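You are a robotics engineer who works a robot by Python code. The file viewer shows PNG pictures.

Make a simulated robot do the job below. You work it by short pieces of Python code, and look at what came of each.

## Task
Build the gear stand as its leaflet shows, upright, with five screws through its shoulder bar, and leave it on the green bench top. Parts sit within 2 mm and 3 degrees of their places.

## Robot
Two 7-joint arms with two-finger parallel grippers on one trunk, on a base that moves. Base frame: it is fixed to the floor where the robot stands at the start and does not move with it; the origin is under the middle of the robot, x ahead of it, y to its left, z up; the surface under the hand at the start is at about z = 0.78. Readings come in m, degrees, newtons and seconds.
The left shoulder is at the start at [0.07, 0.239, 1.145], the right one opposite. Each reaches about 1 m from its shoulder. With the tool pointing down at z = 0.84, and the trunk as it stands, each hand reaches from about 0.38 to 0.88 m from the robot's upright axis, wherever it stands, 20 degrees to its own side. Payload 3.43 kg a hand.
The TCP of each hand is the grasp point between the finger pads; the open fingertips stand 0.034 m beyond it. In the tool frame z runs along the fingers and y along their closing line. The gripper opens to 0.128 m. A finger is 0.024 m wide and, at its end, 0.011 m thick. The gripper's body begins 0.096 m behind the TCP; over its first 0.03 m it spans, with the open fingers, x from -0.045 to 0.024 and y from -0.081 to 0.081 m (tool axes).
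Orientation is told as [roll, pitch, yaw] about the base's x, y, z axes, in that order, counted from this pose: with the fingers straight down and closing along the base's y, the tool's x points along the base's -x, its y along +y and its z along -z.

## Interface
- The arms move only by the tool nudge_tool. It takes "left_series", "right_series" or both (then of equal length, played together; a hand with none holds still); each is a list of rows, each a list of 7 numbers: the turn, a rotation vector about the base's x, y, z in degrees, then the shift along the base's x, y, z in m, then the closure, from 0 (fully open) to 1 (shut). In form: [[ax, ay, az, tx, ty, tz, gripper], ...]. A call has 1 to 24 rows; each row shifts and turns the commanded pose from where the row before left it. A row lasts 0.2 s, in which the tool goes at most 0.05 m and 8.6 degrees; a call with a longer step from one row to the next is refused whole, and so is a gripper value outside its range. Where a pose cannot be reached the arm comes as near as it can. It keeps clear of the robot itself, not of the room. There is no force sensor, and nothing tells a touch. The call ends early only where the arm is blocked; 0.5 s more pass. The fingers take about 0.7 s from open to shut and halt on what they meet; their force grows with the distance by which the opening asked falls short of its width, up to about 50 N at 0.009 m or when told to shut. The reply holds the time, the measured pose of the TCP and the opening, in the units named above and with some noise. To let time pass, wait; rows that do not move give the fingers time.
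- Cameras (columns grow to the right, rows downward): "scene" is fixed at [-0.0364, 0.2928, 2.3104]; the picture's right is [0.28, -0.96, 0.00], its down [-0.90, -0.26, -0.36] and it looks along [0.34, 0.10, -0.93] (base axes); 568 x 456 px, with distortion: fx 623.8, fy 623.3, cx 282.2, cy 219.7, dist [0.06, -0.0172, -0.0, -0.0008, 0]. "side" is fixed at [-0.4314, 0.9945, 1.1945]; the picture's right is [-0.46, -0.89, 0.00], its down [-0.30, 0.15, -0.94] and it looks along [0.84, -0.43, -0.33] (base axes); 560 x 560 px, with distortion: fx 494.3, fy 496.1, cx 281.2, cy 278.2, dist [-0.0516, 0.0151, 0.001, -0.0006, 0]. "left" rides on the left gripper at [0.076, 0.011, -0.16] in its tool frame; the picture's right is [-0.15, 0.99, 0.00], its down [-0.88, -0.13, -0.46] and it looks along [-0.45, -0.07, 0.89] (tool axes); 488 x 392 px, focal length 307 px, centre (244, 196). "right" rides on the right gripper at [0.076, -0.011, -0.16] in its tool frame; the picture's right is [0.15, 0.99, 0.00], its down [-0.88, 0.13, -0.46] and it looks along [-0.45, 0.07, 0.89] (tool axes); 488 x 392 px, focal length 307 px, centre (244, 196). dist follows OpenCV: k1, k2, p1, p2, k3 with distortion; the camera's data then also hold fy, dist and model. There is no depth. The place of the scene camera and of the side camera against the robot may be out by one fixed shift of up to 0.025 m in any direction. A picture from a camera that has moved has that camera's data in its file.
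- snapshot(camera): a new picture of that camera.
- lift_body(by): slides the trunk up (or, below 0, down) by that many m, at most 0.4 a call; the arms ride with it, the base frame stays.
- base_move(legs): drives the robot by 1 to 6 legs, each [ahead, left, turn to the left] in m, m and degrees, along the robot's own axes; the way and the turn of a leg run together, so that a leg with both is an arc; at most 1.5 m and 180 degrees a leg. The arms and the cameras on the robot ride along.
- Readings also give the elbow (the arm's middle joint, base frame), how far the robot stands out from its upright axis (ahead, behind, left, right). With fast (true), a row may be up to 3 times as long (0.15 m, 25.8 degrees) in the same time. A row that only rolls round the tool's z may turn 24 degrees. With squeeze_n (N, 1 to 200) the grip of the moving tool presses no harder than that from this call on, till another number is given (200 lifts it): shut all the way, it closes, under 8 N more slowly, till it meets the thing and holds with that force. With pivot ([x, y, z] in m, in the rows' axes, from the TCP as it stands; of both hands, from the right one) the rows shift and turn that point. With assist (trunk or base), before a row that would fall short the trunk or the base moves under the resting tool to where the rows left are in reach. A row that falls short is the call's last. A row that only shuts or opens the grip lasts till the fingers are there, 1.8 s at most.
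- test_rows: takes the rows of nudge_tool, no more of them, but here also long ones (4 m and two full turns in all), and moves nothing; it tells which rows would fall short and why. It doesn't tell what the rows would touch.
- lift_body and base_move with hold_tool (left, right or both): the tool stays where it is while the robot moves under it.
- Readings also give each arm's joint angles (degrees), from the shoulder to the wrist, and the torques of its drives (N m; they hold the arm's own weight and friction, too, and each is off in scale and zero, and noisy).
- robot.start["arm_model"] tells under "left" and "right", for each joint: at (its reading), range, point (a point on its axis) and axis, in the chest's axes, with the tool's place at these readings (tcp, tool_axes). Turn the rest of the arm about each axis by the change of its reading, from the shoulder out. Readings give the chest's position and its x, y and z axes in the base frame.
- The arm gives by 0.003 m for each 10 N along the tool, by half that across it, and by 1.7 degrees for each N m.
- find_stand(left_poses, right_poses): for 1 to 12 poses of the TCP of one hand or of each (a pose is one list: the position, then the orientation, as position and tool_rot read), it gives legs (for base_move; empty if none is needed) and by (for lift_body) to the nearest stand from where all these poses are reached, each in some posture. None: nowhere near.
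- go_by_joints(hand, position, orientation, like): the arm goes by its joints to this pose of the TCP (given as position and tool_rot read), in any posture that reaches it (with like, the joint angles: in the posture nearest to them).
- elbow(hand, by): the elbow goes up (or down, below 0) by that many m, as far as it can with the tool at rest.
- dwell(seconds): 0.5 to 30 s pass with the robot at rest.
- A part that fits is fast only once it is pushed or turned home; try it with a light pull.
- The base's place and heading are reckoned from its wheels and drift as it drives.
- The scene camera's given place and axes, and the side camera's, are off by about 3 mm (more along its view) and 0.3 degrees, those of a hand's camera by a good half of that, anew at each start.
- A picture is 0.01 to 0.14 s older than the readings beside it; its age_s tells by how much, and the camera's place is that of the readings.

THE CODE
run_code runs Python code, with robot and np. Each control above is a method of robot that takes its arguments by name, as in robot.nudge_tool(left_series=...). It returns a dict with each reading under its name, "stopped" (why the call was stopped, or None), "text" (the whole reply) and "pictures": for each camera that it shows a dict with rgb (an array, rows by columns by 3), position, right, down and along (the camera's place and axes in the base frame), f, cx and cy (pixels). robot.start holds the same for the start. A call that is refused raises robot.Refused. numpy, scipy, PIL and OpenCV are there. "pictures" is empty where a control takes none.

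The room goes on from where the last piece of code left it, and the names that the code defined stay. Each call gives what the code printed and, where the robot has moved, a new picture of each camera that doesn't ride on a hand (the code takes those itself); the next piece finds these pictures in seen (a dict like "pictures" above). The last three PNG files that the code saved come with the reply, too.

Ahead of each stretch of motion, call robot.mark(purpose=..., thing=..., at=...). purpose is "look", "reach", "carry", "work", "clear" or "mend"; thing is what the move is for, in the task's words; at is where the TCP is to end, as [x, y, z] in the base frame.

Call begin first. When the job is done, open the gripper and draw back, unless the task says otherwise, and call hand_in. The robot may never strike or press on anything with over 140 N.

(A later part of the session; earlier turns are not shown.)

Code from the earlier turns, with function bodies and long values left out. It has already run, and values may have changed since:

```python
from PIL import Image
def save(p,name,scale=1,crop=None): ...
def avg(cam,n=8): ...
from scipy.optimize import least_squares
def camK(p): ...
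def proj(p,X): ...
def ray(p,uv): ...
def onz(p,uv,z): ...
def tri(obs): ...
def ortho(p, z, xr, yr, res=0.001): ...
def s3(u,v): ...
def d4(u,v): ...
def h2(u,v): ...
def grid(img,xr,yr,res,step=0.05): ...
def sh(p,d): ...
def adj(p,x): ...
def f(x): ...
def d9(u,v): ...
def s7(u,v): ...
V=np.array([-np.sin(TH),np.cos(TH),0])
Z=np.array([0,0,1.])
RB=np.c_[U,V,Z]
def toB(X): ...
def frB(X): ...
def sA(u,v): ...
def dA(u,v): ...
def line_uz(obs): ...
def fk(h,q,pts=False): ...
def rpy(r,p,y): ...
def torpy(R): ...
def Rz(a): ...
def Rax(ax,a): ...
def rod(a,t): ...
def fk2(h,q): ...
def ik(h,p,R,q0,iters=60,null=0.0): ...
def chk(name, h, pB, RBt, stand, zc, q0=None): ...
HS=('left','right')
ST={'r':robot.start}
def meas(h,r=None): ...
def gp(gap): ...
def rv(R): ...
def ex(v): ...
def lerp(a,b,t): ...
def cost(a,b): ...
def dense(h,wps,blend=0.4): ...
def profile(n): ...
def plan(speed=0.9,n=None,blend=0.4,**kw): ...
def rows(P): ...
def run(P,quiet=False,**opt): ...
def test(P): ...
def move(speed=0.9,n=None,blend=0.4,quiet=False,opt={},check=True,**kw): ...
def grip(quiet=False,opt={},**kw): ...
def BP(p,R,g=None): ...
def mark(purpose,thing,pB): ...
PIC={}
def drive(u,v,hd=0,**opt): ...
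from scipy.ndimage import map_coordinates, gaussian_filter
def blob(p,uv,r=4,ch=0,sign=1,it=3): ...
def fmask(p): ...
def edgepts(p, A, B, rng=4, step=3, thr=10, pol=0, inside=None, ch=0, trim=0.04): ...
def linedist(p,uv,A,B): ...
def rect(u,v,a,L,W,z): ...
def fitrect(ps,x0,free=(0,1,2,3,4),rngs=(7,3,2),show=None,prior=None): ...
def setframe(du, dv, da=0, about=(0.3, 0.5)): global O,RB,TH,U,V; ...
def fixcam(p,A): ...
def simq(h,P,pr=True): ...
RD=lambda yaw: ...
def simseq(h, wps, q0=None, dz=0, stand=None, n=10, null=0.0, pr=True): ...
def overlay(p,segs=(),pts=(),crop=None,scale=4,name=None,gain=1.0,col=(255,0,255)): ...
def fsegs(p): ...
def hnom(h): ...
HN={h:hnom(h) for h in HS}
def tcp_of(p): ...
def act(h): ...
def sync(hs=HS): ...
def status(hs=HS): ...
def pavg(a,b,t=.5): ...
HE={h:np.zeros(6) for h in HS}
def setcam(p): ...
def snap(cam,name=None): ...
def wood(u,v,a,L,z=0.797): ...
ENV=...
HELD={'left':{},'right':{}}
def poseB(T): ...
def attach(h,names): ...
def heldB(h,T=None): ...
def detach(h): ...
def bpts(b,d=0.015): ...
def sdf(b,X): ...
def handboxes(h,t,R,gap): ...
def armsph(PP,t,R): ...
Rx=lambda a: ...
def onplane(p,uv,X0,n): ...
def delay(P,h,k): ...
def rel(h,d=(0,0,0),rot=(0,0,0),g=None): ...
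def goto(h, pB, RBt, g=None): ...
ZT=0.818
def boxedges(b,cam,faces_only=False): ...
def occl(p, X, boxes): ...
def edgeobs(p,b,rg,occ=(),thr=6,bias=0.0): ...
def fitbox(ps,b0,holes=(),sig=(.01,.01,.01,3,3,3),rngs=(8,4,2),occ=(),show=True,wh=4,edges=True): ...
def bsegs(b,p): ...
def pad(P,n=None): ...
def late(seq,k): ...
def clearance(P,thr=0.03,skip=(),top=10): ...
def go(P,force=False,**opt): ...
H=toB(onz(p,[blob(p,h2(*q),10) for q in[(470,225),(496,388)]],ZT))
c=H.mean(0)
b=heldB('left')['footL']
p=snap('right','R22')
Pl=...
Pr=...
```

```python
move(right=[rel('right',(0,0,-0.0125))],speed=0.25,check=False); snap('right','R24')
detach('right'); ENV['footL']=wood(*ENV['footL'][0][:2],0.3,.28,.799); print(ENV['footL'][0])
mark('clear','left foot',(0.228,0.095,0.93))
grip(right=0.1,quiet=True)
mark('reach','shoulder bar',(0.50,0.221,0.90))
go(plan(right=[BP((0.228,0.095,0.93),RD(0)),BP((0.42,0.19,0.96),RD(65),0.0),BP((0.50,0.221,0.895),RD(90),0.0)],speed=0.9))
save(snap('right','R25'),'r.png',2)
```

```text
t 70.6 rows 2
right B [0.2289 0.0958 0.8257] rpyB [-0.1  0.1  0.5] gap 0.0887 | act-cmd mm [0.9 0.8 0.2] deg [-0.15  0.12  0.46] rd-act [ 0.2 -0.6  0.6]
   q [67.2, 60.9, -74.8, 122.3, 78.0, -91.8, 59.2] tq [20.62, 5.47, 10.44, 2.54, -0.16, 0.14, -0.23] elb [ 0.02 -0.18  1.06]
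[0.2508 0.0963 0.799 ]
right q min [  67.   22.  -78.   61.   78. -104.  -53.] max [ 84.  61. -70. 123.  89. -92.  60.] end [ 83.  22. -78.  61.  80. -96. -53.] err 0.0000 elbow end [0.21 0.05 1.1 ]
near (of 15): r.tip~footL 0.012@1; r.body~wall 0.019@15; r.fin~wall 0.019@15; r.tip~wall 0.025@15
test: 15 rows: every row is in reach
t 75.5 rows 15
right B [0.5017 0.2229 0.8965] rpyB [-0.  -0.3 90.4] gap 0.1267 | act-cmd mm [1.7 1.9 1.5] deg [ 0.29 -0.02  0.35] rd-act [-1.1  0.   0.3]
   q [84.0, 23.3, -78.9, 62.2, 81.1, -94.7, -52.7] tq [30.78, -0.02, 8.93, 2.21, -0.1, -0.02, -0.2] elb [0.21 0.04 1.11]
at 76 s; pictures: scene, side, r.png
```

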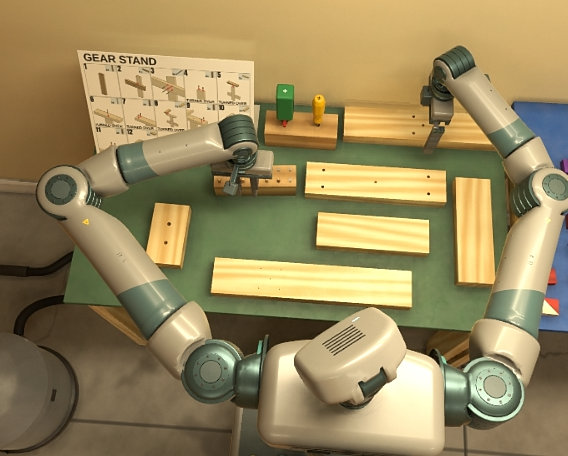

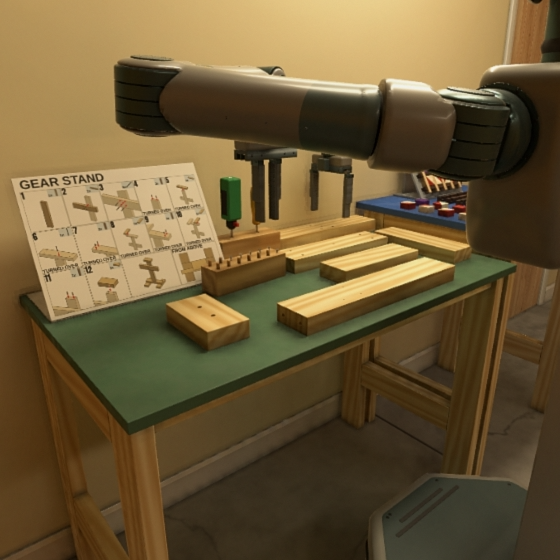

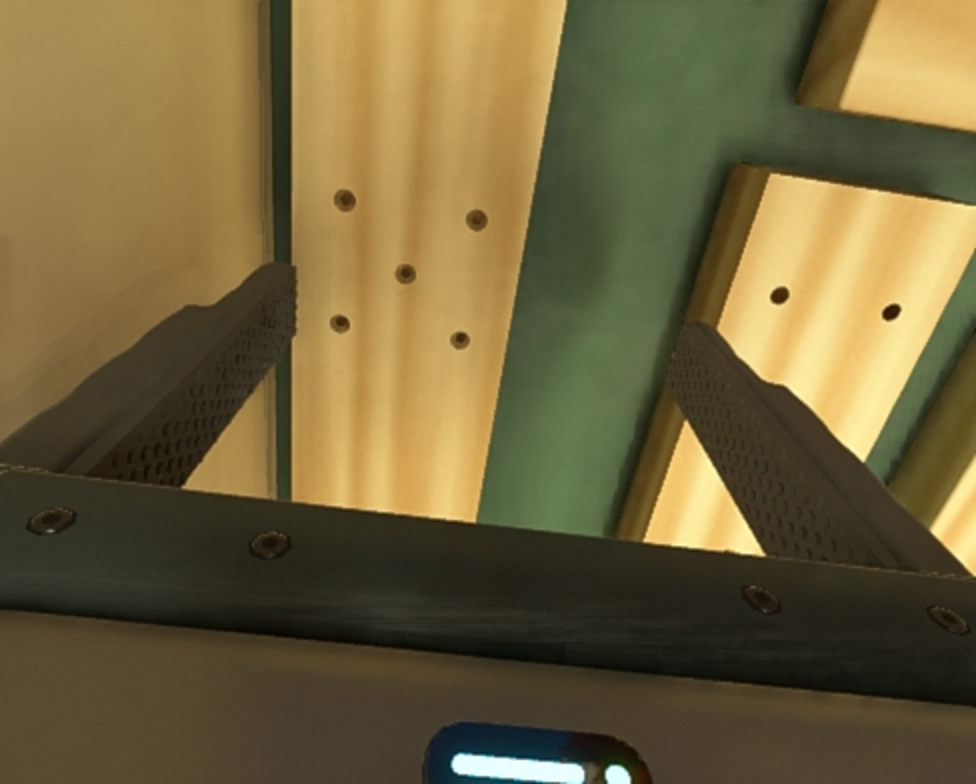

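```python
def toolcam(p,x=None):
    c,Rn=HN[p['cam']]; x=HE[p['cam']] if x is None else x; A=(ex(x[3:])@Rn.T).T
    return dict(rgb=p['rgb'],position=c+x[:3],right=A[0],down=A[1],along=A[2],f=p['f'],cx=p['cx'],cy=p['cy'],mask=np.zeros(p['rgb'].shape[:2],bool))
def fedges(g,s_,wx=.012,dy=0):
    y=s_*(g/2+dy)
    return [(np.array([-wx,y,-.03]),np.array([-wx,y,.031])),(np.array([-wx+.002,y,.034]),np.array([wx-.002,y,.034])),(np.array([wx,y+s_*.001,.034]),np.array([wx,y+s_*.007,.034]))]
FE=[]
for n in ['L0','L1','L2','L5','L10','L11','L12','L17','L18','L23','R0','R1','R2','R3','R8','R9','R20','R25']:
    p=PIC[n]; x=np.zeros(6)
    if p['cam']=='left': x[:3]=[-.001,-.0015,.003]
    else: x[:3]=[0,0,.001]
    q=toolcam(p,x); cnt=[]
    for s_ in(1,-1):
        for k,(A,B) in enumerate(fedges(p['gap'],s_,dy=.0003)):
            uv=edgepts(q,A,B,4,step=2,thr=8,pol=-1,inside=np.array([0,s_*(p['gap']/2+.005),0.0]),ch=1,trim=0.0); cnt.append(len(uv))
            if len(uv)>1: FE.append((n,s_,k,uv))
    print(n,p['gap'],cnt)
def ffit(x):
    r=[]
    for n,s_,k,uv in FE:
        p=PIC[n]; q=toolcam(p,x[:6] if p['cam']=='left' else x[6:12]); A,B=fedges(p['gap'],s_,x[12],x[13])[k]
        r.append(linedist(q,uv,A,B)/np.sqrt(len(uv))*2)
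    return np.concatenate(r+[.2*x[:12]/np.tile([.003]*3+[.004]*3,2),[.2*(x[12]-.012)/.0005,.2*x[13]/.001]])
s=least_squares(ffit,np.r_[np.zeros(12),.012,0],loss='soft_l1',f_scale=.15,x_scale=.001); x=s.x
print(x[:3]*1000,np.degrees(x[3:6]),'\n',x[6:9]*1000,np.degrees(x[9:12]),x[12:]*1000)
for n,s_,k,uv in FE:
    p=PIC[n]; q=toolcam(p,x[:6] if p['cam']=='left' else x[6:12]); A,B=fedges(p['gap'],s_,x[12],x[13])[k]; d=linedist(q,uv,A,B); print('%s/%d/%d %.2f(%.2f)'%(n,s_,k,np.median(d),d.std()),end='  ')
XF=x.copy()
```

```text
L0 0.128 [29, 14, 5, 30, 14, 5]
L1 0.1281 [23, 14, 2, 30, 14, 5]
L2 0.1281 [29, 14, 5, 22, 3, 3]
L5 0.1281 [29, 14, 5, 27, 5, 3]
L10 0.1158 [23, 0, 0, 29, 14, 1]
L11 0.1263 [29, 14, 5, 30, 14, 4]
L12 0.1263 [29, 14, 5, 25, 3, 4]
L17 0.1173 [17, 9, 0, 28, 1, 3]
L18 0.1173 [3, 0, 0, 7, 0, 2]
L23 0.0256 [25, 13, 5, 25, 14, 4]
R0 0.128 [21, 14, 3, 25, 14, 5]
R1 0.128 [19, 8, 2, 28, 14, 4]
R2 0.128 [22, 14, 2, 26, 14, 0]
R3 0.1154 [24, 0, 2, 21, 2, 0]
R8 0.1159 [23, 12, 2, 24, 14, 2]
R9 0.1159 [20, 14, 0, 22, 0, 0]
R20 0.1279 [0, 6, 3, 28, 14, 4]
R25 0.1267 [13, 0, 0, 26, 14, 2]
[-0.4045 -0.6796  5.3738] [-0.0754 -0.0537  0.0998] 
 [-2.139  -0.1999  1.1788] [-0.1597 -0.1775  0.0627] [11.5936  0.4704]
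L0/1/0 -0.13(0.05)  L0/1/1 -0.09(0.04)  L0/1/2 -0.10(0.27)  L0/-1/0 0.23(0.16)  L0/-1/1 0.01(0.06)  L0/-1/2 -0.41(0.40)  L1/1/0 -0.23(0.54)  L1/1/1 -0.09(0.04)  L1/1/2 0.05(0.37)  L1/-1/0 0.27(0.17)  L1/-1/1 0.15(0.05)  L1/-1/2 -0.28(0.46)  L2/1/0 -0.00(0.06)  L2/1/1 -0.06(0.05)  L2/1/2 0.01(0.28)  L2/-1/0 -0.91(0.62)  L2/-1/1 -0.72(0.10)  L2/-1/2 0.07(0.18)  L5/1/0 0.01(0.06)  L5/1/1 -0.06(0.04)  L5/1/2 0.03(0.27)  L5/-1/0 -0.61(0.68)  L5/-1/1 -0.49(0.11)  L5/-1/2 0.08(0.23)  L10/1/0 -0.10(0.21)  L10/-1/0 0.34(0.72)  L10/-1/1 3.11(0.07)  L11/1/0 0.13(0.12)  L11/1/1 0.17(0.09)  L11/1/2 -0.14(0.31)  L11/-1/0 0.02(0.46)  L11/-1/1 0.01(0.05)  L11/-1/2 -0.11(0.18)  L12/1/0 0.34(0.07)  L12/1/1 0.33(0.05)  L12/1/2 -0.02(0.31)  L12/-1/0 -0.87(0.47)  L12/-1/1 -0.57(0.21)  L12/-1/2 0.03(0.18)  L17/1/0 -0.02(0.18)  L17/1/1 -0.12(0.89)  L17/-1/0 0.26(0.92)  L17/-1/2 0.10(0.22)  L18/1/0 -0.02(0.79)  L18/-1/0 0.21(0.11)  L18/-1/2 1.81(1.50)  L23/1/0 -0.19(0.20)  L23/1/1 1.15(1.04)  L23/1/2 -0.24(0.27)  L23/-1/0 -0.19(0.32)  L23/-1/1 -0.04(0.19)  L23/-1/2 -0.08(0.26)  R0/1/0 -0.02(0.28)  R0/1/1 0.08(0.53)  R0/1/2 0.08(0.18)  R0/-1/0 0.07(1.43)  R0/-1/1 -0.21(0.27)  R0/-1/2 0.03(0.29)  R1/1/0 -0.05(1.56)  R1/1/1 -0.20(1.44)  R1/1/2 -0.16(0.06)  R1/-1/0 -0.14(0.10)  R1/-1/1 -0.12(0.28)  R1/-1/2 0.02(0.27)  R2/1/0 -0.01(0.03)  R2/1/1 -0.02(0.59)  R2/1/2 0.11(0.11)  R2/-1/0 -0.02(0.15)  R2/-1/1 -0.03(0.43)  R3/1/0 0.09(0.05)  R3/1/2 0.01(0.03)  R3/-1/0 -0.05(0.16)  R3/-1/1 -1.87(0.04)  R8/1/0 0.10(0.04)  R8/1/1 -0.01(0.55)  R8/1/2 0.00(0.07)  R8/-1/0 0.09(0.14)  R8/-1/1 0.22(0.22)  R8/-1/2 0.05(0.05)  R9/1/0 -0.11(1.21)  R9/1/1 -1.89(0.23)  R9/-1/0 0.05(0.21)  R20/1/1 2.40(1.11)  R20/1/2 0.05(3.39)  R20/-1/0 -0.04(0.14)  R20/-1/1 0.36(0.51)  R20/-1/2 0.09(0.25)  R25/1/0 0.14(0.09)  R25/-1/0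 0.00(1.57)  R25/-1/1 -0.06(0.39)  R25/-1/2 -0.15(0.05)
at 76 s; pictures: none, as the robot has not moved
```

```python
def ellfit(p,X,rad,n=None,rg=2.0,pol=1,ch=0,thr=3,arc=None):
    # centre of a circle of radius rad at X (normal n), from its rim; returns pixel position of the centre, radius
    n=Z if n is None else n; a=np.cross(n,[1,0,0] if abs(n[0])<.9 else [0,1,0]);a/=np.linalg.norm(a);b=np.cross(n,a); g=p['rgb'][...,ch].astype(float); X=np.array(X,float)
    th=np.linspace(0,2*np.pi,36,endpoint=False); D=np.cos(th)[:,None]*a+np.sin(th)[:,None]*b
    if arc is not None: D=D[arc(D)]
    for it in range(3):
        c=proj(p,X)[0]; q=proj(p,X+rad*D); N=q-c; N/=np.linalg.norm(N,axis=1)[:,None]; ss=np.arange(-rg-1,rg+1.01,.25); pts=[]
        for qq,nn in zip(q,N):
            S=qq+ss[:,None]*nn; pr=map_coordinates(g,[S[:,1],S[:,0]],order=3,prefilter=False); gr=np.gradient(pr)*4*pol; i=np.argmax(gr[4:-4])+4
            if gr[i]>thr: w=np.clip(gr[i-4:i+5]-.5*gr[i],0,None); pts.append(qq+nn*(w@ss[i-4:i+5])/w.sum())
        if len(pts)<8: return None
        W=(onplane(p,pts,X,n)-X)@np.c_[a,b]
        s=least_squares(lambda x:np.linalg.norm(W-x[:2],axis=1)-x[2],[0,0,rad],loss='soft_l1',f_scale=.00015); X=X+s.x[0]*a+s.x[1]*b; rad=s.x[2]; rg=max(1.0,rg*.7)
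    return proj(p,X)[0],rad,X,np.std(s.fun)
HE['left']=XF[:6]-[0,0,.003,0,0,0]; HE['right']=XF[6:12]-[0,0,.003,0,0,0]
for n,p in PIC.items():
    if p.get('cam') in HS: setcam(p)
GRP={'base0':((.3795,.348,90.3),[(-.03,0,.004),(.03,0,.004)],['R1','R2','R3']),
'footR0':((.301,.0974,.3),[(-.024,0,.004),(.024,0,.004)],['R8']),
'base1':((.3604,.3467,90),[(0,0,.004),(-.1355,.024,.004),(-.1355,-.024,.004),(.1355,.024,.004),(.1355,-.024,.004)],['L10','L11','L15','L23','R11','R25']),
'shoulder':((.533,.221,90),[(0,0,.004),(.025,.025,.004),(.025,-.025,.004),(-.025,.025,.004),(-.025,-.025,.004)],['R1','R2','R25','L8','L11']),
'footL0':((.176,.9965,0),[(-.024,0,.004),(.024,0,.004)],['L1','L17','L18']),
'cap':((.180,.861,-1),[(-.025,0,.004),(.025,0,.004)],['L1','L17','L18','L23'])}
OBS=[];tiles=[]
for gname,(x0,hl,pn) in GRP.items():
    for n in pn:
        p=PIC[n]; mk=fmask(p)
        for k,(a,b_,rad) in enumerate(hl):
            X=frB(Rz(x0[2])@[a,b_,0]+[x0[0],x0[1],ZT]); uv=proj(p,X)[0]
            if not(12<uv[0]<476 and 12<uv[1]<380) or mk[int(uv[1]),int(uv[0])]: continue
            rp=rad*307/np.linalg.norm(X-p['position'])
            try: u0=blob(p,uv,int(rp+3),it=4)
            except Exception: continue
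            e=ellfit(p,onz(p,u0,ZT)[0],rad)
            if e is None: continue
            print(gname,n,k,np.round(e[0]-uv,1),'rad %.2f sd %.2f'%(e[1]*1000,e[3]*1000),toB(e[2])[:2])
            OBS.append((gname,n,k,e[0],e[3])); tiles.append(overlay(p,pts=[e[0]],crop=(e[0][0]-12,e[0][1]-12,int(e[0][0]-12)+24,int(e[0][1]-12)+24),scale=5))
def mosaic(tiles,w,name):
    tiles=list(tiles)+[tiles[0]*0]*((-len(tiles))%w); Image.fromarray(np.vstack([np.hstack(tiles[i:i+w]) for i in range(0,len(tiles),w)])).save(name)
mosaic(tiles,10,'m.png')
```

```text
base0 R1 0 [1.1 0.6] rad 3.16 sd 0.08 [0.3803 0.3196]
base0 R1 1 [1.1 0.5] rad 3.38 sd 0.09 [0.3798 0.3796]
base0 R2 0 [-0.6  2.9] rad 3.65 sd 0.06 [0.3798 0.3206]
base0 R2 1 [-0.6  2.5] rad 3.62 sd 0.04 [0.3796 0.3807]
base0 R3 0 [-1.9  3.1] rad 3.82 sd 0.04 [0.3804 0.3201]
footR0 R8 0 [0.  3.4] rad 4.36 sd 0.03 [0.28   0.0978]
footR0 R8 1 [-0.1  3. ] rad 4.36 sd 0.09 [0.3281 0.0979]
base1 L10 0 [-1.3  4.8] rad 4.13 sd 0.05 [0.3593 0.3441]
base1 L11 0 [-1.2  2.5] rad 3.55 sd 0.40 [0.3589 0.344 ]
base1 L11 1 [-0.5  1.7] rad 3.14 sd 0.07 [0.3353 0.208 ]
base1 L11 2 [-0.6  1.6] rad 3.16 sd 0.15 [0.3835 0.2083]
base1 L23 0 [-2.7  0.2] rad 3.80 sd 0.17 [0.3602 0.3432]
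base1 L23 3 [-2.4 -0.1] rad 3.17 sd 0.08 [0.3358 0.4794]
base1 L23 4 [-2.2 -0. ] rad 3.21 sd 0.07 [0.384  0.4794]
base1 R25 1 [ 1.3 -1.4] rad 3.56 sd 0.07 [0.3359 0.2099]
base1 R25 2 [ 0.9 -1.3] rad 3.64 sd 0.05 [0.384 0.21 ]
shoulder R1 3 [1.3 1.2] rad 3.68 sd 0.78 [0.5099 0.1978]
shoulder R25 0 [-3.3  3.6] rad 4.06 sd 0.06 [0.5353 0.2243]
shoulder R25 1 [-3.   3.4] rad 3.94 sd 0.11 [0.5101 0.2494]
shoulder R25 2 [-3.1  3.7] rad 3.97 sd 0.11 [0.5604 0.2497]
shoulder R25 3 [-3.5  3.4] rad 4.02 sd 0.08 [0.5103 0.199 ]
shoulder R25 4 [-3.7  3.9] rad 4.07 sd 0.07 [0.5606 0.1993]
footL0 L1 0 [-1.1 -0.8] rad 4.15 sd 0.11 [0.1507 0.9952]
footL0 L1 1 [-1.1 -0.6] rad 4.18 sd 0.13 [0.1989 0.9951]
footL0 L17 0 [-0.4 -0.7] rad 4.31 sd 0.08 [0.1514 0.9963]
footL0 L17 1 [-0.5 -0.5] rad 4.43 sd 0.08 [0.1995 0.9961]
footL0 L18 0 [-1.  -1.9] rad 4.39 sd 0.06 [0.151  0.9962]
footL0 L18 1 [-1.  -1.2] rad 4.50 sd 0.11 [0.1991 0.996 ]
cap L1 0 [-0.4 -1.2] rad 4.20 sd 0.10 [0.1533 0.8612]
cap L1 1 [-0.4 -1. ] rad 4.01 sd 0.09 [0.2034 0.8603]
cap L17 0 [ 0.5 -1.4] rad 4.40 sd 0.09 [0.154  0.8623]
cap L17 1 [ 0.4 -1.2] rad 4.30 sd 0.07 [0.204  0.8613]
cap L18 1 [-0.8 -1.4] rad 4.38 sd 0.08 [0.204  0.8606]
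cap L23 1 [ 0.8 -1.6] rad 4.39 sd 0.09 [0.2037 0.8611]
at 76 s; pictures: m.png
```

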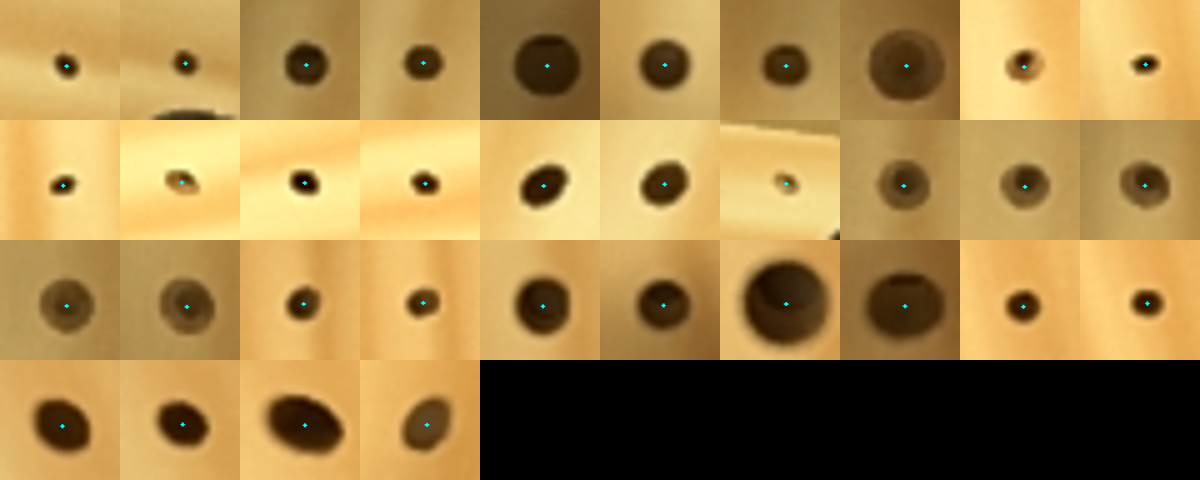

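```python
GRP['base1']=(GRP['base1'][0],[(0,0,.004),(-.136,.024,.004),(-.136,-.024,.004),(.136,.024,.004),(.136,-.024,.004)],GRP['base1'][2])
pn=sorted({o[1] for o in OBS}); gn=list(GRP)
def fed2(g,s_,wx,dy,zt,zt2):
    y=s_*(g/2+dy)
    return [(np.array([-wx,y,-.03]),np.array([-wx,y,.031])),(np.array([-wx,y,zt]),np.array([wx,y,zt])),(np.array([wx,y,zt2]),np.array([wx,y+s_*.007,zt2]))]
def camwith(p,he,dp):
    t,R=p['tcp']; t=t+dp[:3]; R=ex(dp[3:])@R; c,Rn=HN[p['cam']]; A=(R@ex(he[3:])@Rn.T).T
    return dict(position=t+R@(c+he[:3]),right=A[0],down=A[1],along=A[2],f=p['f'],cx=p['cx'],cy=p['cy'])
FEg=[e for e in FE if (e[0],e[1],e[2]) not in [('L10',-1,1),('R3',-1,1),('R9',1,1),('R20',1,1),('R20',1,2),('L18',-1,2),('L23',1,1),('L2',-1,0),('L5',-1,0),('L12',-1,0),('L2',-1,1),('L5',-1,1),('L12',-1,1)]]
def ba(x):
    he={'left':x[:6],'right':x[6:12]}; wx,dy,zt,zt2,z=x[12:17]; G=x[17:17+3*len(gn)].reshape(-1,3); D=x[17+3*len(gn):].reshape(-1,6); r=[]
    for g,n,k,uv,sd in OBS:
        p=PIC[n]; gx=G[gn.index(g)]; a,b_,_=GRP[g][1][k]; X=frB(Rz(gx[2]*100)@[a,b_,0]+[gx[0],gx[1],z])
        r.append((proj(camwith(p,he[p['cam']],D[pn.index(n)]),X)[0]-uv)/(0.12 if sd<.0002 else .5))
    for n,s_,k,uv in FEg:
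        p=PIC[n]; A,B=fed2(p['gap'],s_,wx,dy,zt,zt2)[k]; d=linedist(toolcam(p,he[p['cam']]),uv,A,B); r.append([np.median(d[:len(d)//2])/.5,np.median(d[len(d)//2:])/.5])
    r+=[x[:12]/np.tile([.002,.002,.003]+[.003]*3,2),[(wx-.012)/.0005,dy/.001,(zt-.034)/.003,(zt2-.034)/.003,(z-.8175)/.0007],(D/([.00055]*3+[.0013]*3)).ravel()]
    return np.concatenate(r)
x0=np.r_[HE['left'],HE['right'],.012,0,.032,.032,.8175,np.array([[g[0][0],g[0][1],g[0][2]/100] for g in GRP.values()]).ravel(),np.zeros(6*len(pn))]
s=least_squares(ba,x0,loss='soft_l1',x_scale=.001); x=s.x; cov=np.linalg.inv(s.jac.T@s.jac); sd=np.sqrt(np.diag(cov))
print('L',x[:3]*1000,np.degrees(x[3:6]),'sd',sd[:3]*1000,np.degrees(sd[3:6]));print('R',x[6:9]*1000,np.degrees(x[9:12]),'sd',sd[6:9]*1000,np.degrees(sd[9:12]));print(x[12:17]*1000,sd[12:17]*1000)
print(dict(zip(gn,x[17:17+3*len(gn)].reshape(-1,3).round(4).tolist()))); print('rms',np.sqrt(np.mean(s.fun[:2*len(OBS)]**2)),(x[17+3*len(gn):].reshape(-1,6)[:,:3]*1000).std(0))
HE['left']=x[:6].copy();HE['right']=x[6:12].copy(); ZT=0.8175; ZB=ZT-.038
for n,p in PIC.items():
    if p.get('cam') in HS: setcam(p)
p=PIC['R25']
uv=edgepts(p,frB((.6,.12,ZB)),frB((.6,.38,ZB)),8,pol=1,inside=frB((.65,.2,ZB))); print('wall foot',toB(onz(p,uv,ZB))[:,0].round(4))
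b,E=fitbox([p],wood(.535,.224,90.3,.42,ZT-.019),[(p,(a,b_,.019),uv) for g,n,k,uv,sd in OBS if n=='R25' and g=='shoulder' for a,b_,_ in [GRP[g][1][k]]],sig=(.005,.005,.0003,.1,.1,1)); print(poseB(p['tcp'])[0])
overlay(p,bsegs(b,p)+[(frB((.6,.12,ZB)),frB((.6,.38,ZB)))],crop=(100,0,200,160),scale=6,name='r.png')
```

```text
L [-0.0892 -0.8725  3.4441] [-0.1239 -0.0344  0.082 ] sd [0.4232 0.2593 0.7279] [0.0657 0.091  0.051 ]
R [-2.0762 -0.3424 -0.7467] [-0.1817 -0.1131  0.0303] sd [0.4748 0.3002 0.7671] [0.0712 0.1132 0.0625]
[ 11.462    0.5624  32.4642  33.4477 817.4564] [0.3352 0.171  0.897  1.7703 0.647 ]
{'base0': [0.3798, 0.3498, 0.9036], 'footR0': [0.3035, 0.0978, 0.0021], 'base1': [0.3596, 0.3446, 0.9019], 'shoulder': [0.5345, 0.223, 0.9036], 'footL0': [0.1745, 0.996, -0.0016], 'cap': [0.1781, 0.8618, -0.0106]}
rms 0.29747066549822243 [0.3061 0.3627 0.253 ]
wall foot [0.5995 0.5995 0.5996 0.5996 0.5995 0.5996 0.5996 0.5996 0.5995 0.5994 0.5995 0.5993 0.5993 0.5993 0.5992 0.5992 0.5992 0.5992 0.5992 0.5992 0.5991 0.5992
 0.5992 0.5992 0.5991 0.5992 0.5992 0.5992 0.5991 0.599  0.599  0.5989 0.5989 0.5987 0.5982 0.5983 0.5983 0.5983 0.5983 0.5982]
box [0.5352 0.2232 0.8002] d mm [ 0.2 -0.8  1.7] deg [-0.04 -0.02  0.02] med px 0.09 edges [59, 42] holes [[-0.0, 0.0], [0.1, 0.1], [-0.1, 0.0], [0.1, -0.0], [-0.1, -0.2]]
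[0.5017 0.2229 0.8965]
at 76 s; pictures: r.png
```

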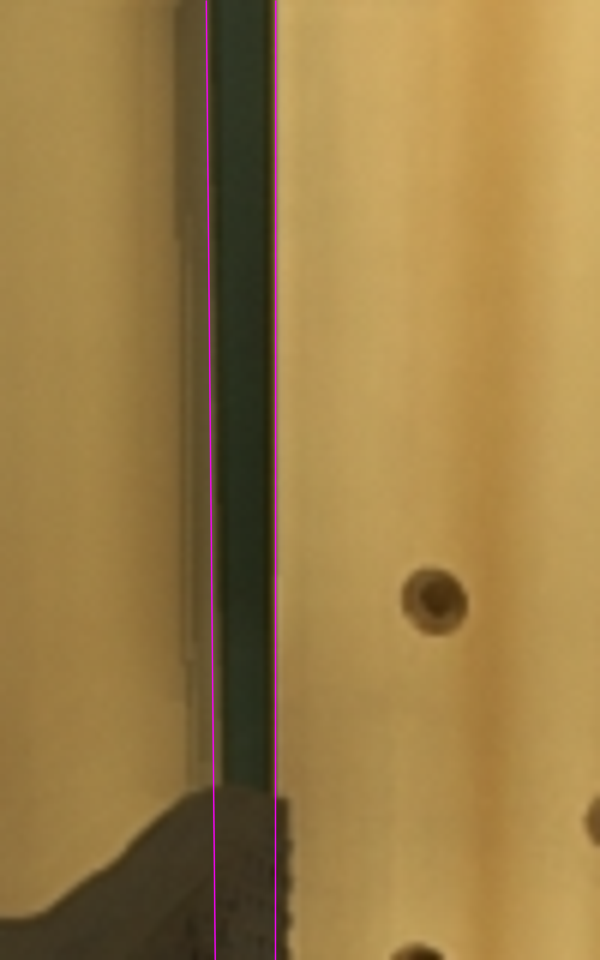

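```python
ENV['shoulder']=wood(.5352,.2232,90.35,.42,ZT-.019)
Ry=lambda a:Rax((0,1,0),a)
mark('reach','shoulder bar',(0.519,0.2232,0.822))
t=goto('right',(0.5175,0.2232,0.857),Ry(-3)@RD(90.35),0.0)
move(right=[t],speed=0.4)
p=snap('right','R26')
def holes5(p,b,rad=.004):
    out=[]
    for a,b_ in[(0,0),(.025,.025),(.025,-.025),(-.025,.025),(-.025,-.025)]:
        X=frB(b[0]+b[1]@[a,b_,.019]); uv=proj(p,X)[0]; mk=fmask(p)
        if not(12<uv[0]<476 and 12<uv[1]<380) or mk[int(uv[1]),int(uv[0])]: continue
        u0=blob(p,uv,int(rad*307/np.linalg.norm(X-p['position'])+3),it=4); n=RB@b[1][:,2]
        e=ellfit(p,onplane(p,u0,X,n)[0],rad,n)
        if e is not None and e[3]<.0003: out.append((p,(a,b_,.019),e[0]))
    return out
b,E=fitbox([p],ENV['shoulder'],holes5(p,ENV['shoulder']),sig=(.005,.005,.001,.1,.1,1))
t,R=poseB(p['tcp']); tips=[t+R@[x,-p['gap']/2 if R[0,1]<0 else p['gap']/2,.034] for x in(-.012,.012)]; print(tips,'bar far edge',b[0][0]+.0445)
save(p,'r.png',2)
```

```text
test: 3 rows: every row is in reach
t 77.0 rows 3
right B [0.5155 0.2248 0.8547] rpyB [-2.8  0.2 90.4] gap 0.1267 | act-cmd mm [-0.3  3.5 -0.8] deg [0.13 0.14 0.44] rd-act [ 0.5 -1.3  0.4]
   q [82.1, 22.7, -81.5, 60.7, 79.0, -88.6, -53.2] tq [31.14, -0.1, 8.3, 1.8, -0.05, -0.06, -0.14] elb [0.21 0.05 1.09]
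box [0.5344 0.224  0.7989] d mm [-0.8  0.8  0.4] deg [-0.03  0.01 -0.07] med px 0.06 edges [61, 48] holes [[0.1, -0.0], [0.1, 0.0], [-0.1, 0.1], [0.1, 0.0], [-0.1, -0.1]]
[array([0.5804, 0.2372, 0.8239]), array([0.5805, 0.2132, 0.8239])] bar far edge 0.5788646230928052
at 77 s; pictures: scene, side, r.png
```

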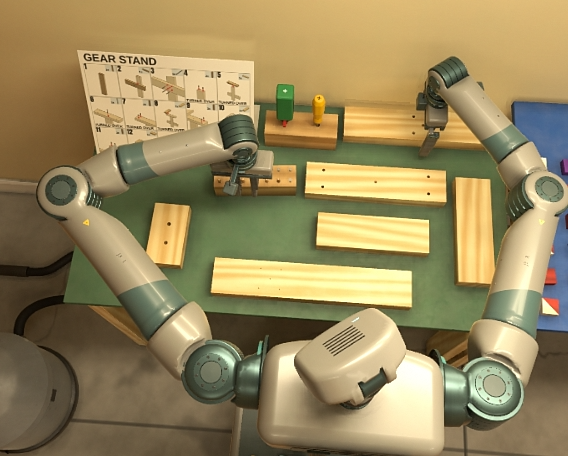

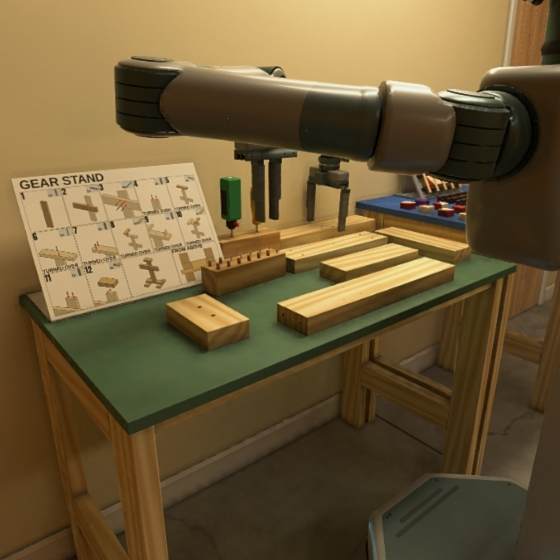

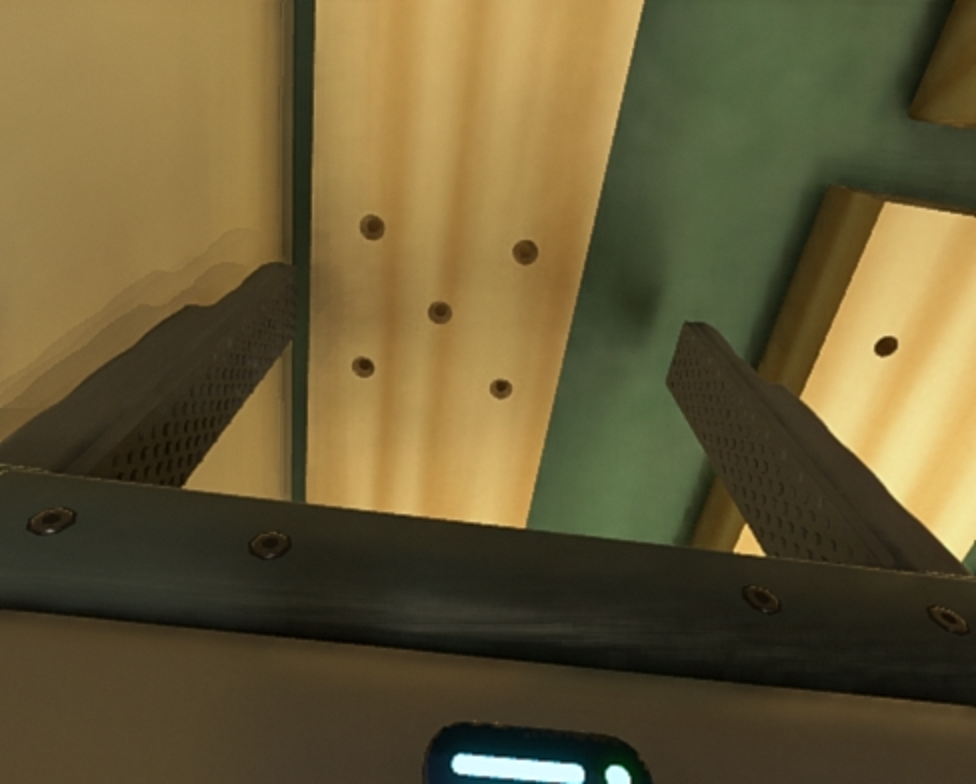

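```python
move(right=[rel('right',(0.0012,-0.0005,-0.004)),rel('right',(0.0027,-0.0005,-0.0325))],speed=0.25,check=False)
p=snap('right','R27'); b,E=fitbox([p],b,holes5(p,b),sig=(.005,.005,.001,.1,.1,1))
assert abs(poseB(p['tcp'])[0][2]-0.8225)<0.003
move(right=[rel('right',(0,0,0),(0,3,0),gp(0.094))],n=4,check=False,quiet=True)
grip(right=1.0)
p=snap('right','R28'); save(p,'r.png',2)
t,R=poseB(p['tcp']); b=(np.array([t[0],b[0][1],ZT-.019]),b[1],b[2]); b,E=fitbox([p],b,holes5(p,b),sig=(.005,.005,.001,.3,.3,1))
```

```text
t 78.3 rows 4
right B [0.5192 0.2227 0.823 ] rpyB [-2.9  0.1 90.4] gap 0.1267 | act-cmd mm [ 0.6  1.9 -0.1] deg [0.17 0.1  0.42] rd-act [-0.4 -0.4 -0.5]
   q [79.8, 21.8, -81.7, 58.2, 77.7, -86.3, -54.8] tq [31.21, -1.21, 8.61, 1.16, -0.26, 0.03, -0.15] elb [0.21 0.05 1.07]
box [0.534  0.2244 0.7979] d mm [-0.4  0.4 -1. ] deg [-0.03  0.01 -0.  ] med px 0.06 edges [60, 39] holes [[0.0, 0.1], [0.1, -0.0], [-0.1, 0.0], [0.1, 0.0], [-0.1, -0.1]]
t 80.9 rows 1
right B [0.5202 0.2229 0.8241] rpyB [-0.2  0.2 90.4] gap 0.0888 | act-cmd mm [1.7 2.1 1.1] deg [ 0.1  -0.19  0.38] rd-act [-1.  -0.2  0.6]
   q [80.1, 20.0, -81.4, 54.1, 79.1, -88.3, -57.1] tq [33.6, -0.8, 7.75, 1.84, -0.04, -0.3, -0.03] elb [0.22 0.07 1.08]
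box [0.5203 0.2236 0.7996] d mm [ 0.1 -0.7  1.1] deg [-0.07  0.13  0.19] med px 0.06 edges [44, 35] holes [[0.0, 0.1], [0.0, -0.1], [-0.1, 0.0], [0.1, 0.0], [-0.1, -0.0]]
at 81 s; pictures: scene, side, r.png
```

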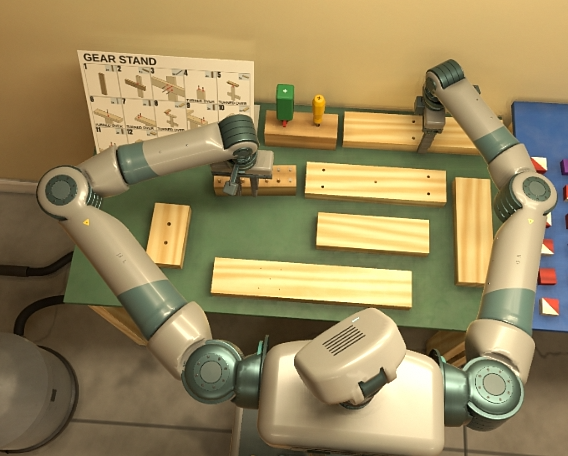

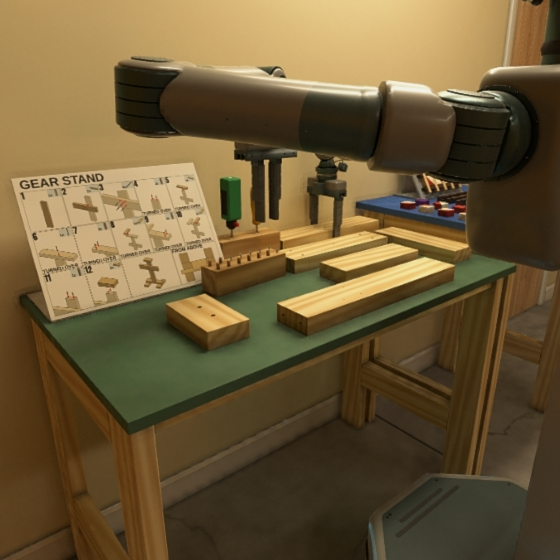

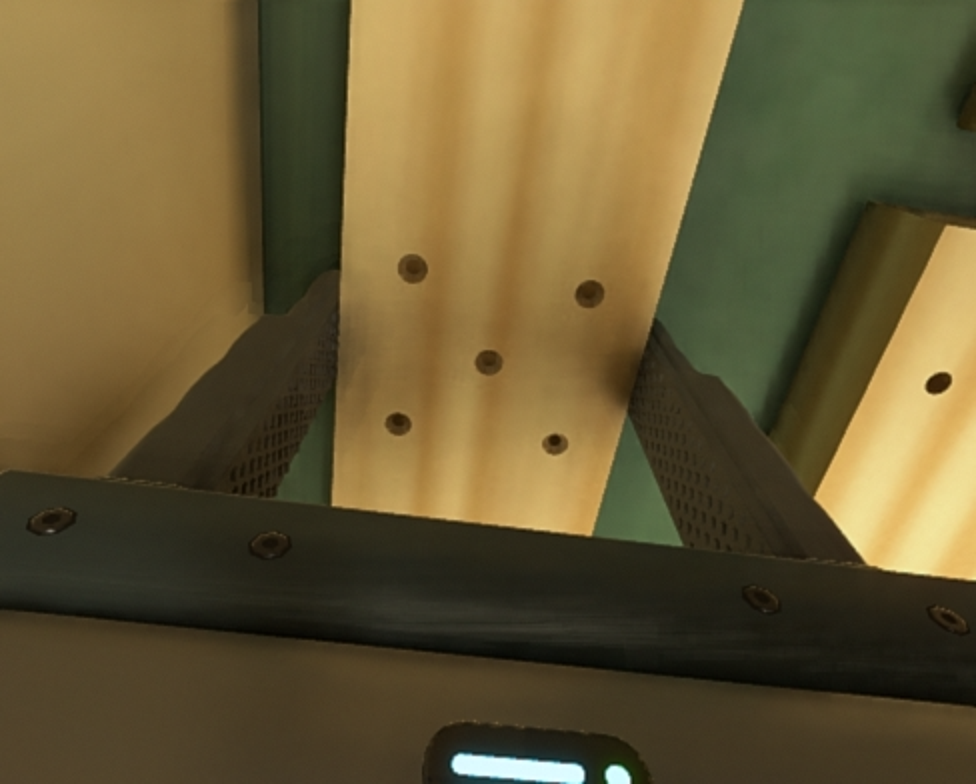

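```python
ENV['shoulder']=b; attach('right',['shoulder']); print(HELD['right'])
mark('carry','shoulder bar',(0.165,0.225,0.905))
go(plan(right=[rel('right',(-0.01,0,0.075)),BP((0.36,0.215,0.92),RD(70)),BP((0.165,0.225,0.905),RD(0))],speed=0.85))
snap('right','R29')
mark('carry','shoulder bar',(0.125,0.46,0.905))
r=drive(-0.30,0.66); status()
save(snap('left','L30'),'l.png',2);save(snap('right','R30'),'r.png',2)
```

```text
{'shoulder': (array([-0.0008, -0.    ,  0.0245]), array([[-1.    ,  0.0013,  0.0014],
       [ 0.0013,  1.    , -0.0056],
       [-0.0014, -0.0056, -1.    ]]), array([0.21  , 0.0445, 0.019 ]))}
right q min [  78.   19.  -82.   52.   79. -100.  -57.] max [ 84.  46. -75. 136.  88. -88.  89.] end [  78.   46.  -75.  136.   88. -100.   89.] err 0.0001 elbow end [ 0.12 -0.11  1.08]
near (of 16): r.body~wall 0.014@1; r.shoulder~bench 0.017@1; r.shoulder~holder 0.018@1; r.wrist~wall 0.019@1; r.fin~wall 0.023@1; r.tip~bench 0.028@1; r.tip~wall 0.029@1; r.fore~wall 0.029@1
test: 16 rows: every row is in reach
t 85.2 rows 16
right B [0.1656 0.2256 0.9058] rpyB [-0.3 -0.2  0.3] gap 0.0888 | act-cmd mm [0.6 0.6 0.8] deg [-0.26 -0.22  0.31] rd-act [-0.8 -0.4 -0.9]
   q [78.3, 46.1, -76.0, 136.3, 87.9, -100.0, 88.5] tq [22.08, 1.7, 9.7, 1.0, -0.12, -0.05, -0.03] elb [ 0.12 -0.11  1.09]
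[-0.03744477666500368, 0.2385973136784991, -0.1999999999999993] None [-0.0249, 0.437, 11.6] [-0.2996  0.662   0.    ]
left B [0.2149 0.8986 0.9819] rpyB [ 0.2  0.1 -0.1] gap 0.0256 | act-cmd mm [0. 0. 0.] deg [0. 0. 0.] rd-act [-0.1 -0.2  0.2]
   q [99.8, 49.8, -90.0, 120.5, 99.1, -93.3, 71.1] tq [21.14, -1.32, 12.65, -1.9, 0.14, -0.08, -0.06] elb [0.07 1.2  1.19]
right B [0.1285 0.464  0.9045] rpyB [-0.4 -0.2  0.1] gap 0.0888 | act-cmd mm [0. 0. 0.] deg [0. 0. 0.] rd-act [-0.4 -0.4  0. ]
   q [78.2, 46.1, -76.0, 136.4, 87.8, -100.0, 88.7] tq [22.56, 0.89, 9.46, 0.7, -0.04, -0.2, -0.09] elb [0.08 0.13 1.09]
at 87 s; pictures: scene, side, l.png, r.png
```

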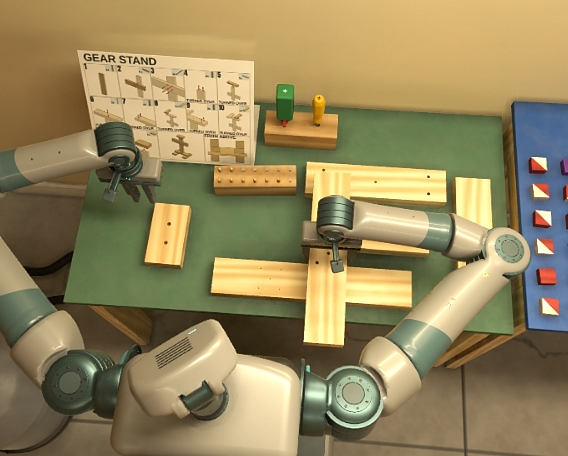

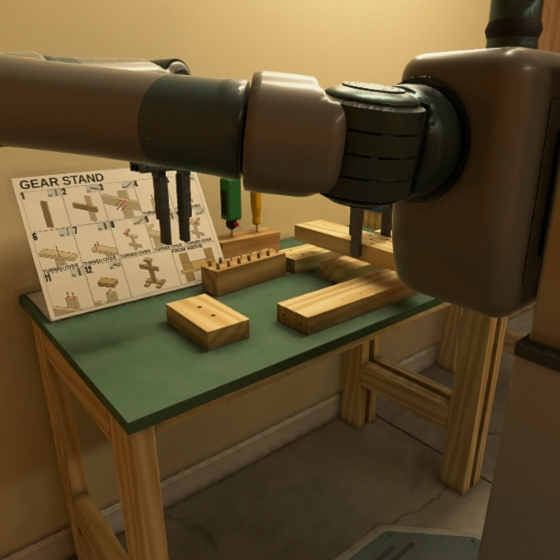

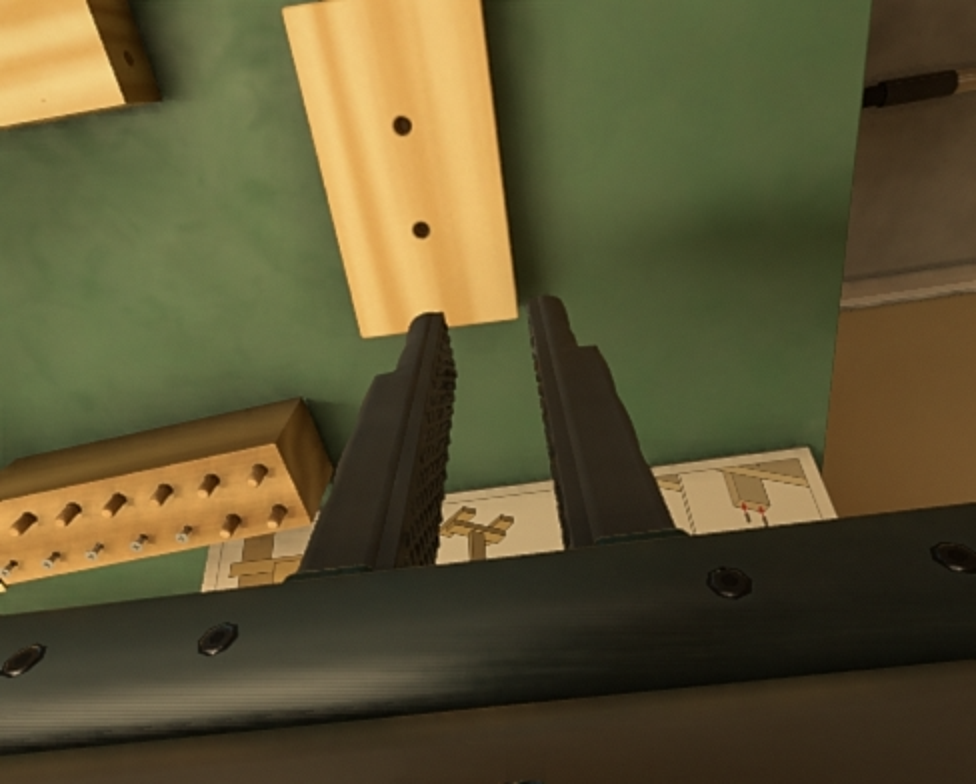

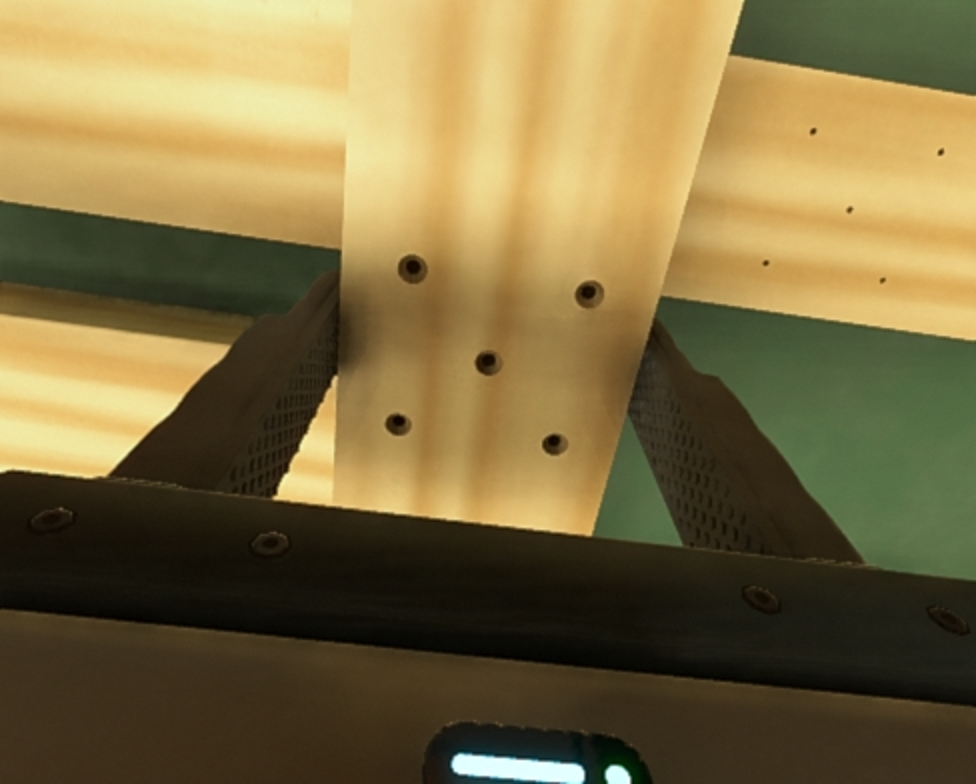

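```python
p=PIC['R30']
uv=np.array([blob(p,h2(*q),2.5) for q in[(813,131),(941,152),(850,209),(766,263),(883,280)]]); H=toB(onz(p,uv,ZT)); print(H,H.mean(0))
pl=PIC['L30']; Hc=np.array([toB(ellfit(pl,onz(pl,h2(*q),ZT)[0],.0043)[2]) for q in[(402,125),(421,229)]]); print('cap',Hc,Hc.mean(0),np.degrees(np.arctan2(*(Hc[1]-Hc[0])[[1,0]])))
bb=heldB('right',poseB(p['tcp']))['shoulder']
bs,E=fitbox([p],bb,holes5(p,bb),sig=(.005,.005,.002,.5,.5,1))
hl=[(p,(0.1+dv,-du,.019),q) for (du,dv),q in zip([(-.025,-.025),(-.025,.025),(0,0),(.025,-.025),(.025,.025)],uv)]
bp,E=fitbox([p],wood(H.mean(0)[0],H.mean(0)[1]-.1,90,.48,ZT-.019),hl,sig=(.005,.005,.002,.2,.2,1),occ=[bs],wh=2)
print(np.degrees(rv(bp[1])),np.degrees(rv(bs[1])))
bl,E=fitbox([pl],bp,sig=(.005,.005,.0005,.1,.1,.1),rngs=(5,3,2))
S=snap('scene'); print('chest front',toB(onz(S,[(285,355),(245,347)],1.24)))
overlay(p,bsegs(bp,p)+bsegs(bs,p),scale=2,name='r.png')
```

```text
[[0.0548 0.5739 0.8175]
 [0.0545 0.6241 0.8175]
 [0.0797 0.599  0.8175]
 [0.1049 0.5741 0.8175]
 [0.1047 0.6243 0.8175]] [0.0797 0.5991 0.8175]
cap [[0.1528 0.8662 0.8175]
 [0.2027 0.8653 0.8175]] [0.1778 0.8657 0.8175] -1.0271736054214426
box [0.1296 0.4638 0.8798] d mm [ 0.3 -0.  -0.1] deg [-0.17 -0.15 -0.03] med px 0.06 edges [43, 22] holes [[0.1, 0.0], [0.1, -0.1], [0.0, 0.1], [-0.1, 0.0]]
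box [0.0802 0.4984 0.7996] d mm [ 0.4 -0.6  1.1] deg [ 0.02 -0.01  0.3 ] med px 0.07 edges [31, 58] holes [[-0.0, -0.1], [0.0, -0.1], [0.1, 0.1], [-0.0, 0.1], [-0.0, 0.1]]
[ 0.0101 -0.0252 90.3032] [-0.2181 -0.4179  0.1805]
box [0.0801 0.4994 0.7995] d mm [-0.   0.9 -0.1] deg [-0.09  0.    0.  ] med px 0.17 edges [15, 7] holes []
chest front [[-0.1649  0.5409  1.24  ]
 [-0.1564  0.6086  1.24  ]]
at 87 s; pictures: r.png
```

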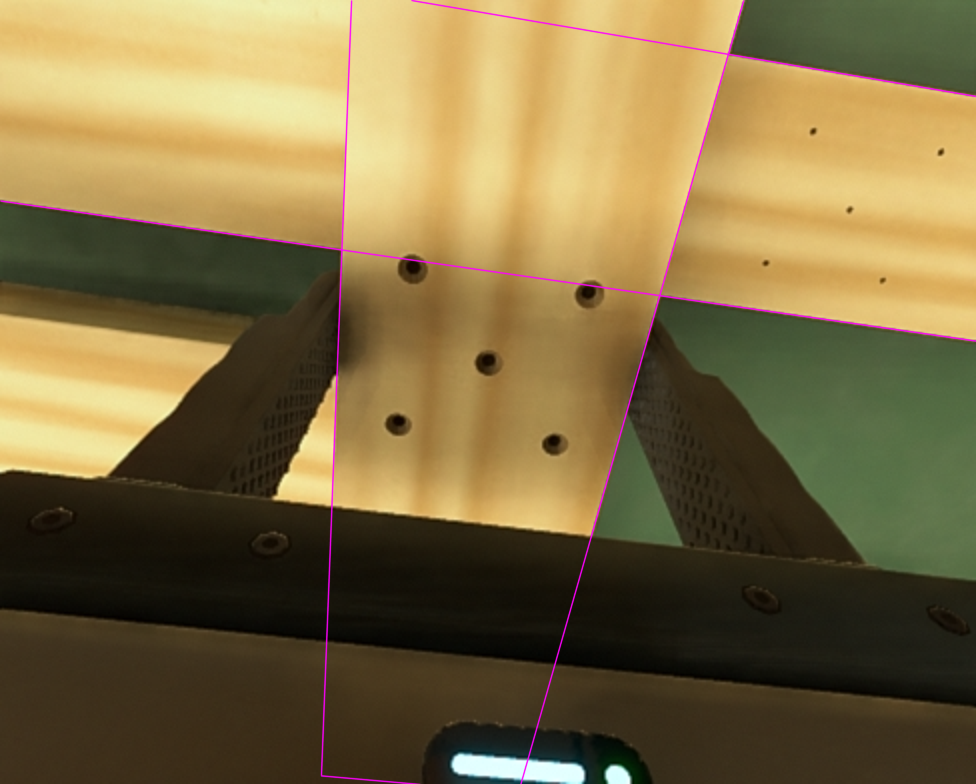

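```python
tR=poseB(p['tcp']); HELD['right']['shoulder']=(tR[1].T@(bs[0]-tR[0]),tR[1].T@bs[1],bs[2])
setframe(0,0.004); sh_=np.array([0,.004,0])
ENV['post']=wood(bp[0][0],bp[0][1]-.004+.0003,90.3,.48,ZT-.019); ENV['cap']=wood(.178,.8618,-1,.16,ZT-.019)
def place(h,name,cB,RBo,g=None):
    # tool target that puts the held thing at centre cB with axes RBo
    c,Rl,hs=HELD[h][name]; R=RBo@Rl.T; return goto(h,np.array(cB)-R@c,R,g)
tgt=ENV['post'][0]+ENV['post'][1]@[.1,0,0]; print(tgt)
mark('carry','shoulder bar onto the post',(tgt[0],tgt[1],0.861))
w=place('right','shoulder',tgt+[0,0,.038+.006],Rz(0.3))
go(plan(right=[(w[0]+Z*0.025-V*0.02,w[1]),w],speed=0.6))
p=snap('right','R31'); save(p,'r.png',2)
bb=heldB('right',poseB(p['tcp']))['shoulder']
bs,E=fitbox([p],bb,holes5(p,bb),sig=(.005,.005,.002,.5,.5,1))
bp,E=fitbox([p],ENV['post'],sig=(.005,.005,.001,.2,.2,1),occ=[bs],rngs=(5,3,2))
print('bar - pattern mm',((bs[0]-bp[0]-bp[1]@[.1,0,0])*1000).round(2),np.degrees(rv(bs[1]@Rz(90)@bp[1].T)))
overlay(p,bsegs(bp,p)+bsegs(bs,p),scale=2,name='r2.png')
```

```text
[0.0796 0.5947 0.7985]
right q min [  75.   23.  -82.  136.   82. -101.   89.] max [  78.   46.  -76.  138.   88. -100.  110.] end [  75.   23.  -82.  136.   82. -101.  110.] err 0.0000 elbow end [0.16 0.27 1.04]
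near (of 7): r.shoulder~rack 0.002@3; r.shoulder~post 0.006@7; r.tip~post 0.015@7
test: 7 rows: every row is in reach
t 89.4 rows 7
right B [0.0783 0.5948 0.8668] rpyB [-0.2  0.4  0.3] gap 0.0888 | act-cmd mm [-0.4 -0.  -0.3] deg [-0.04  0.12  0.08] rd-act [-0.7 -0.2 -0.1]
   q [78.1, 23.9, -85.1, 136.6, 82.6, -97.9, 111.1] tq [24.49, -0.92, 10.12, 1.91, 0.08, -0.17, -0.14] elb [0.16 0.27 1.06]
box [0.0791 0.5947 0.8422] d mm [-0.1 -0.   0. ] deg [0.01 0.2  0.02] med px 0.07 edges [44, 37] holes [[0.0, 0.0], [0.1, 0.0], [-0.1, -0.0], [0.1, 0.0], [-0.1, -0.0]]
box [0.0811 0.496  0.7985] d mm [1.  1.3 0. ] deg [-0.03 -0.96  0.05] med px 0.14 edges [73, 59, 25, 34, 7] holes []
bar - pattern mm [-1.46 -1.31 43.72] [-0.      1.2741  0.0549]
at 89 s; pictures: scene, side, r.png, r2.png
```

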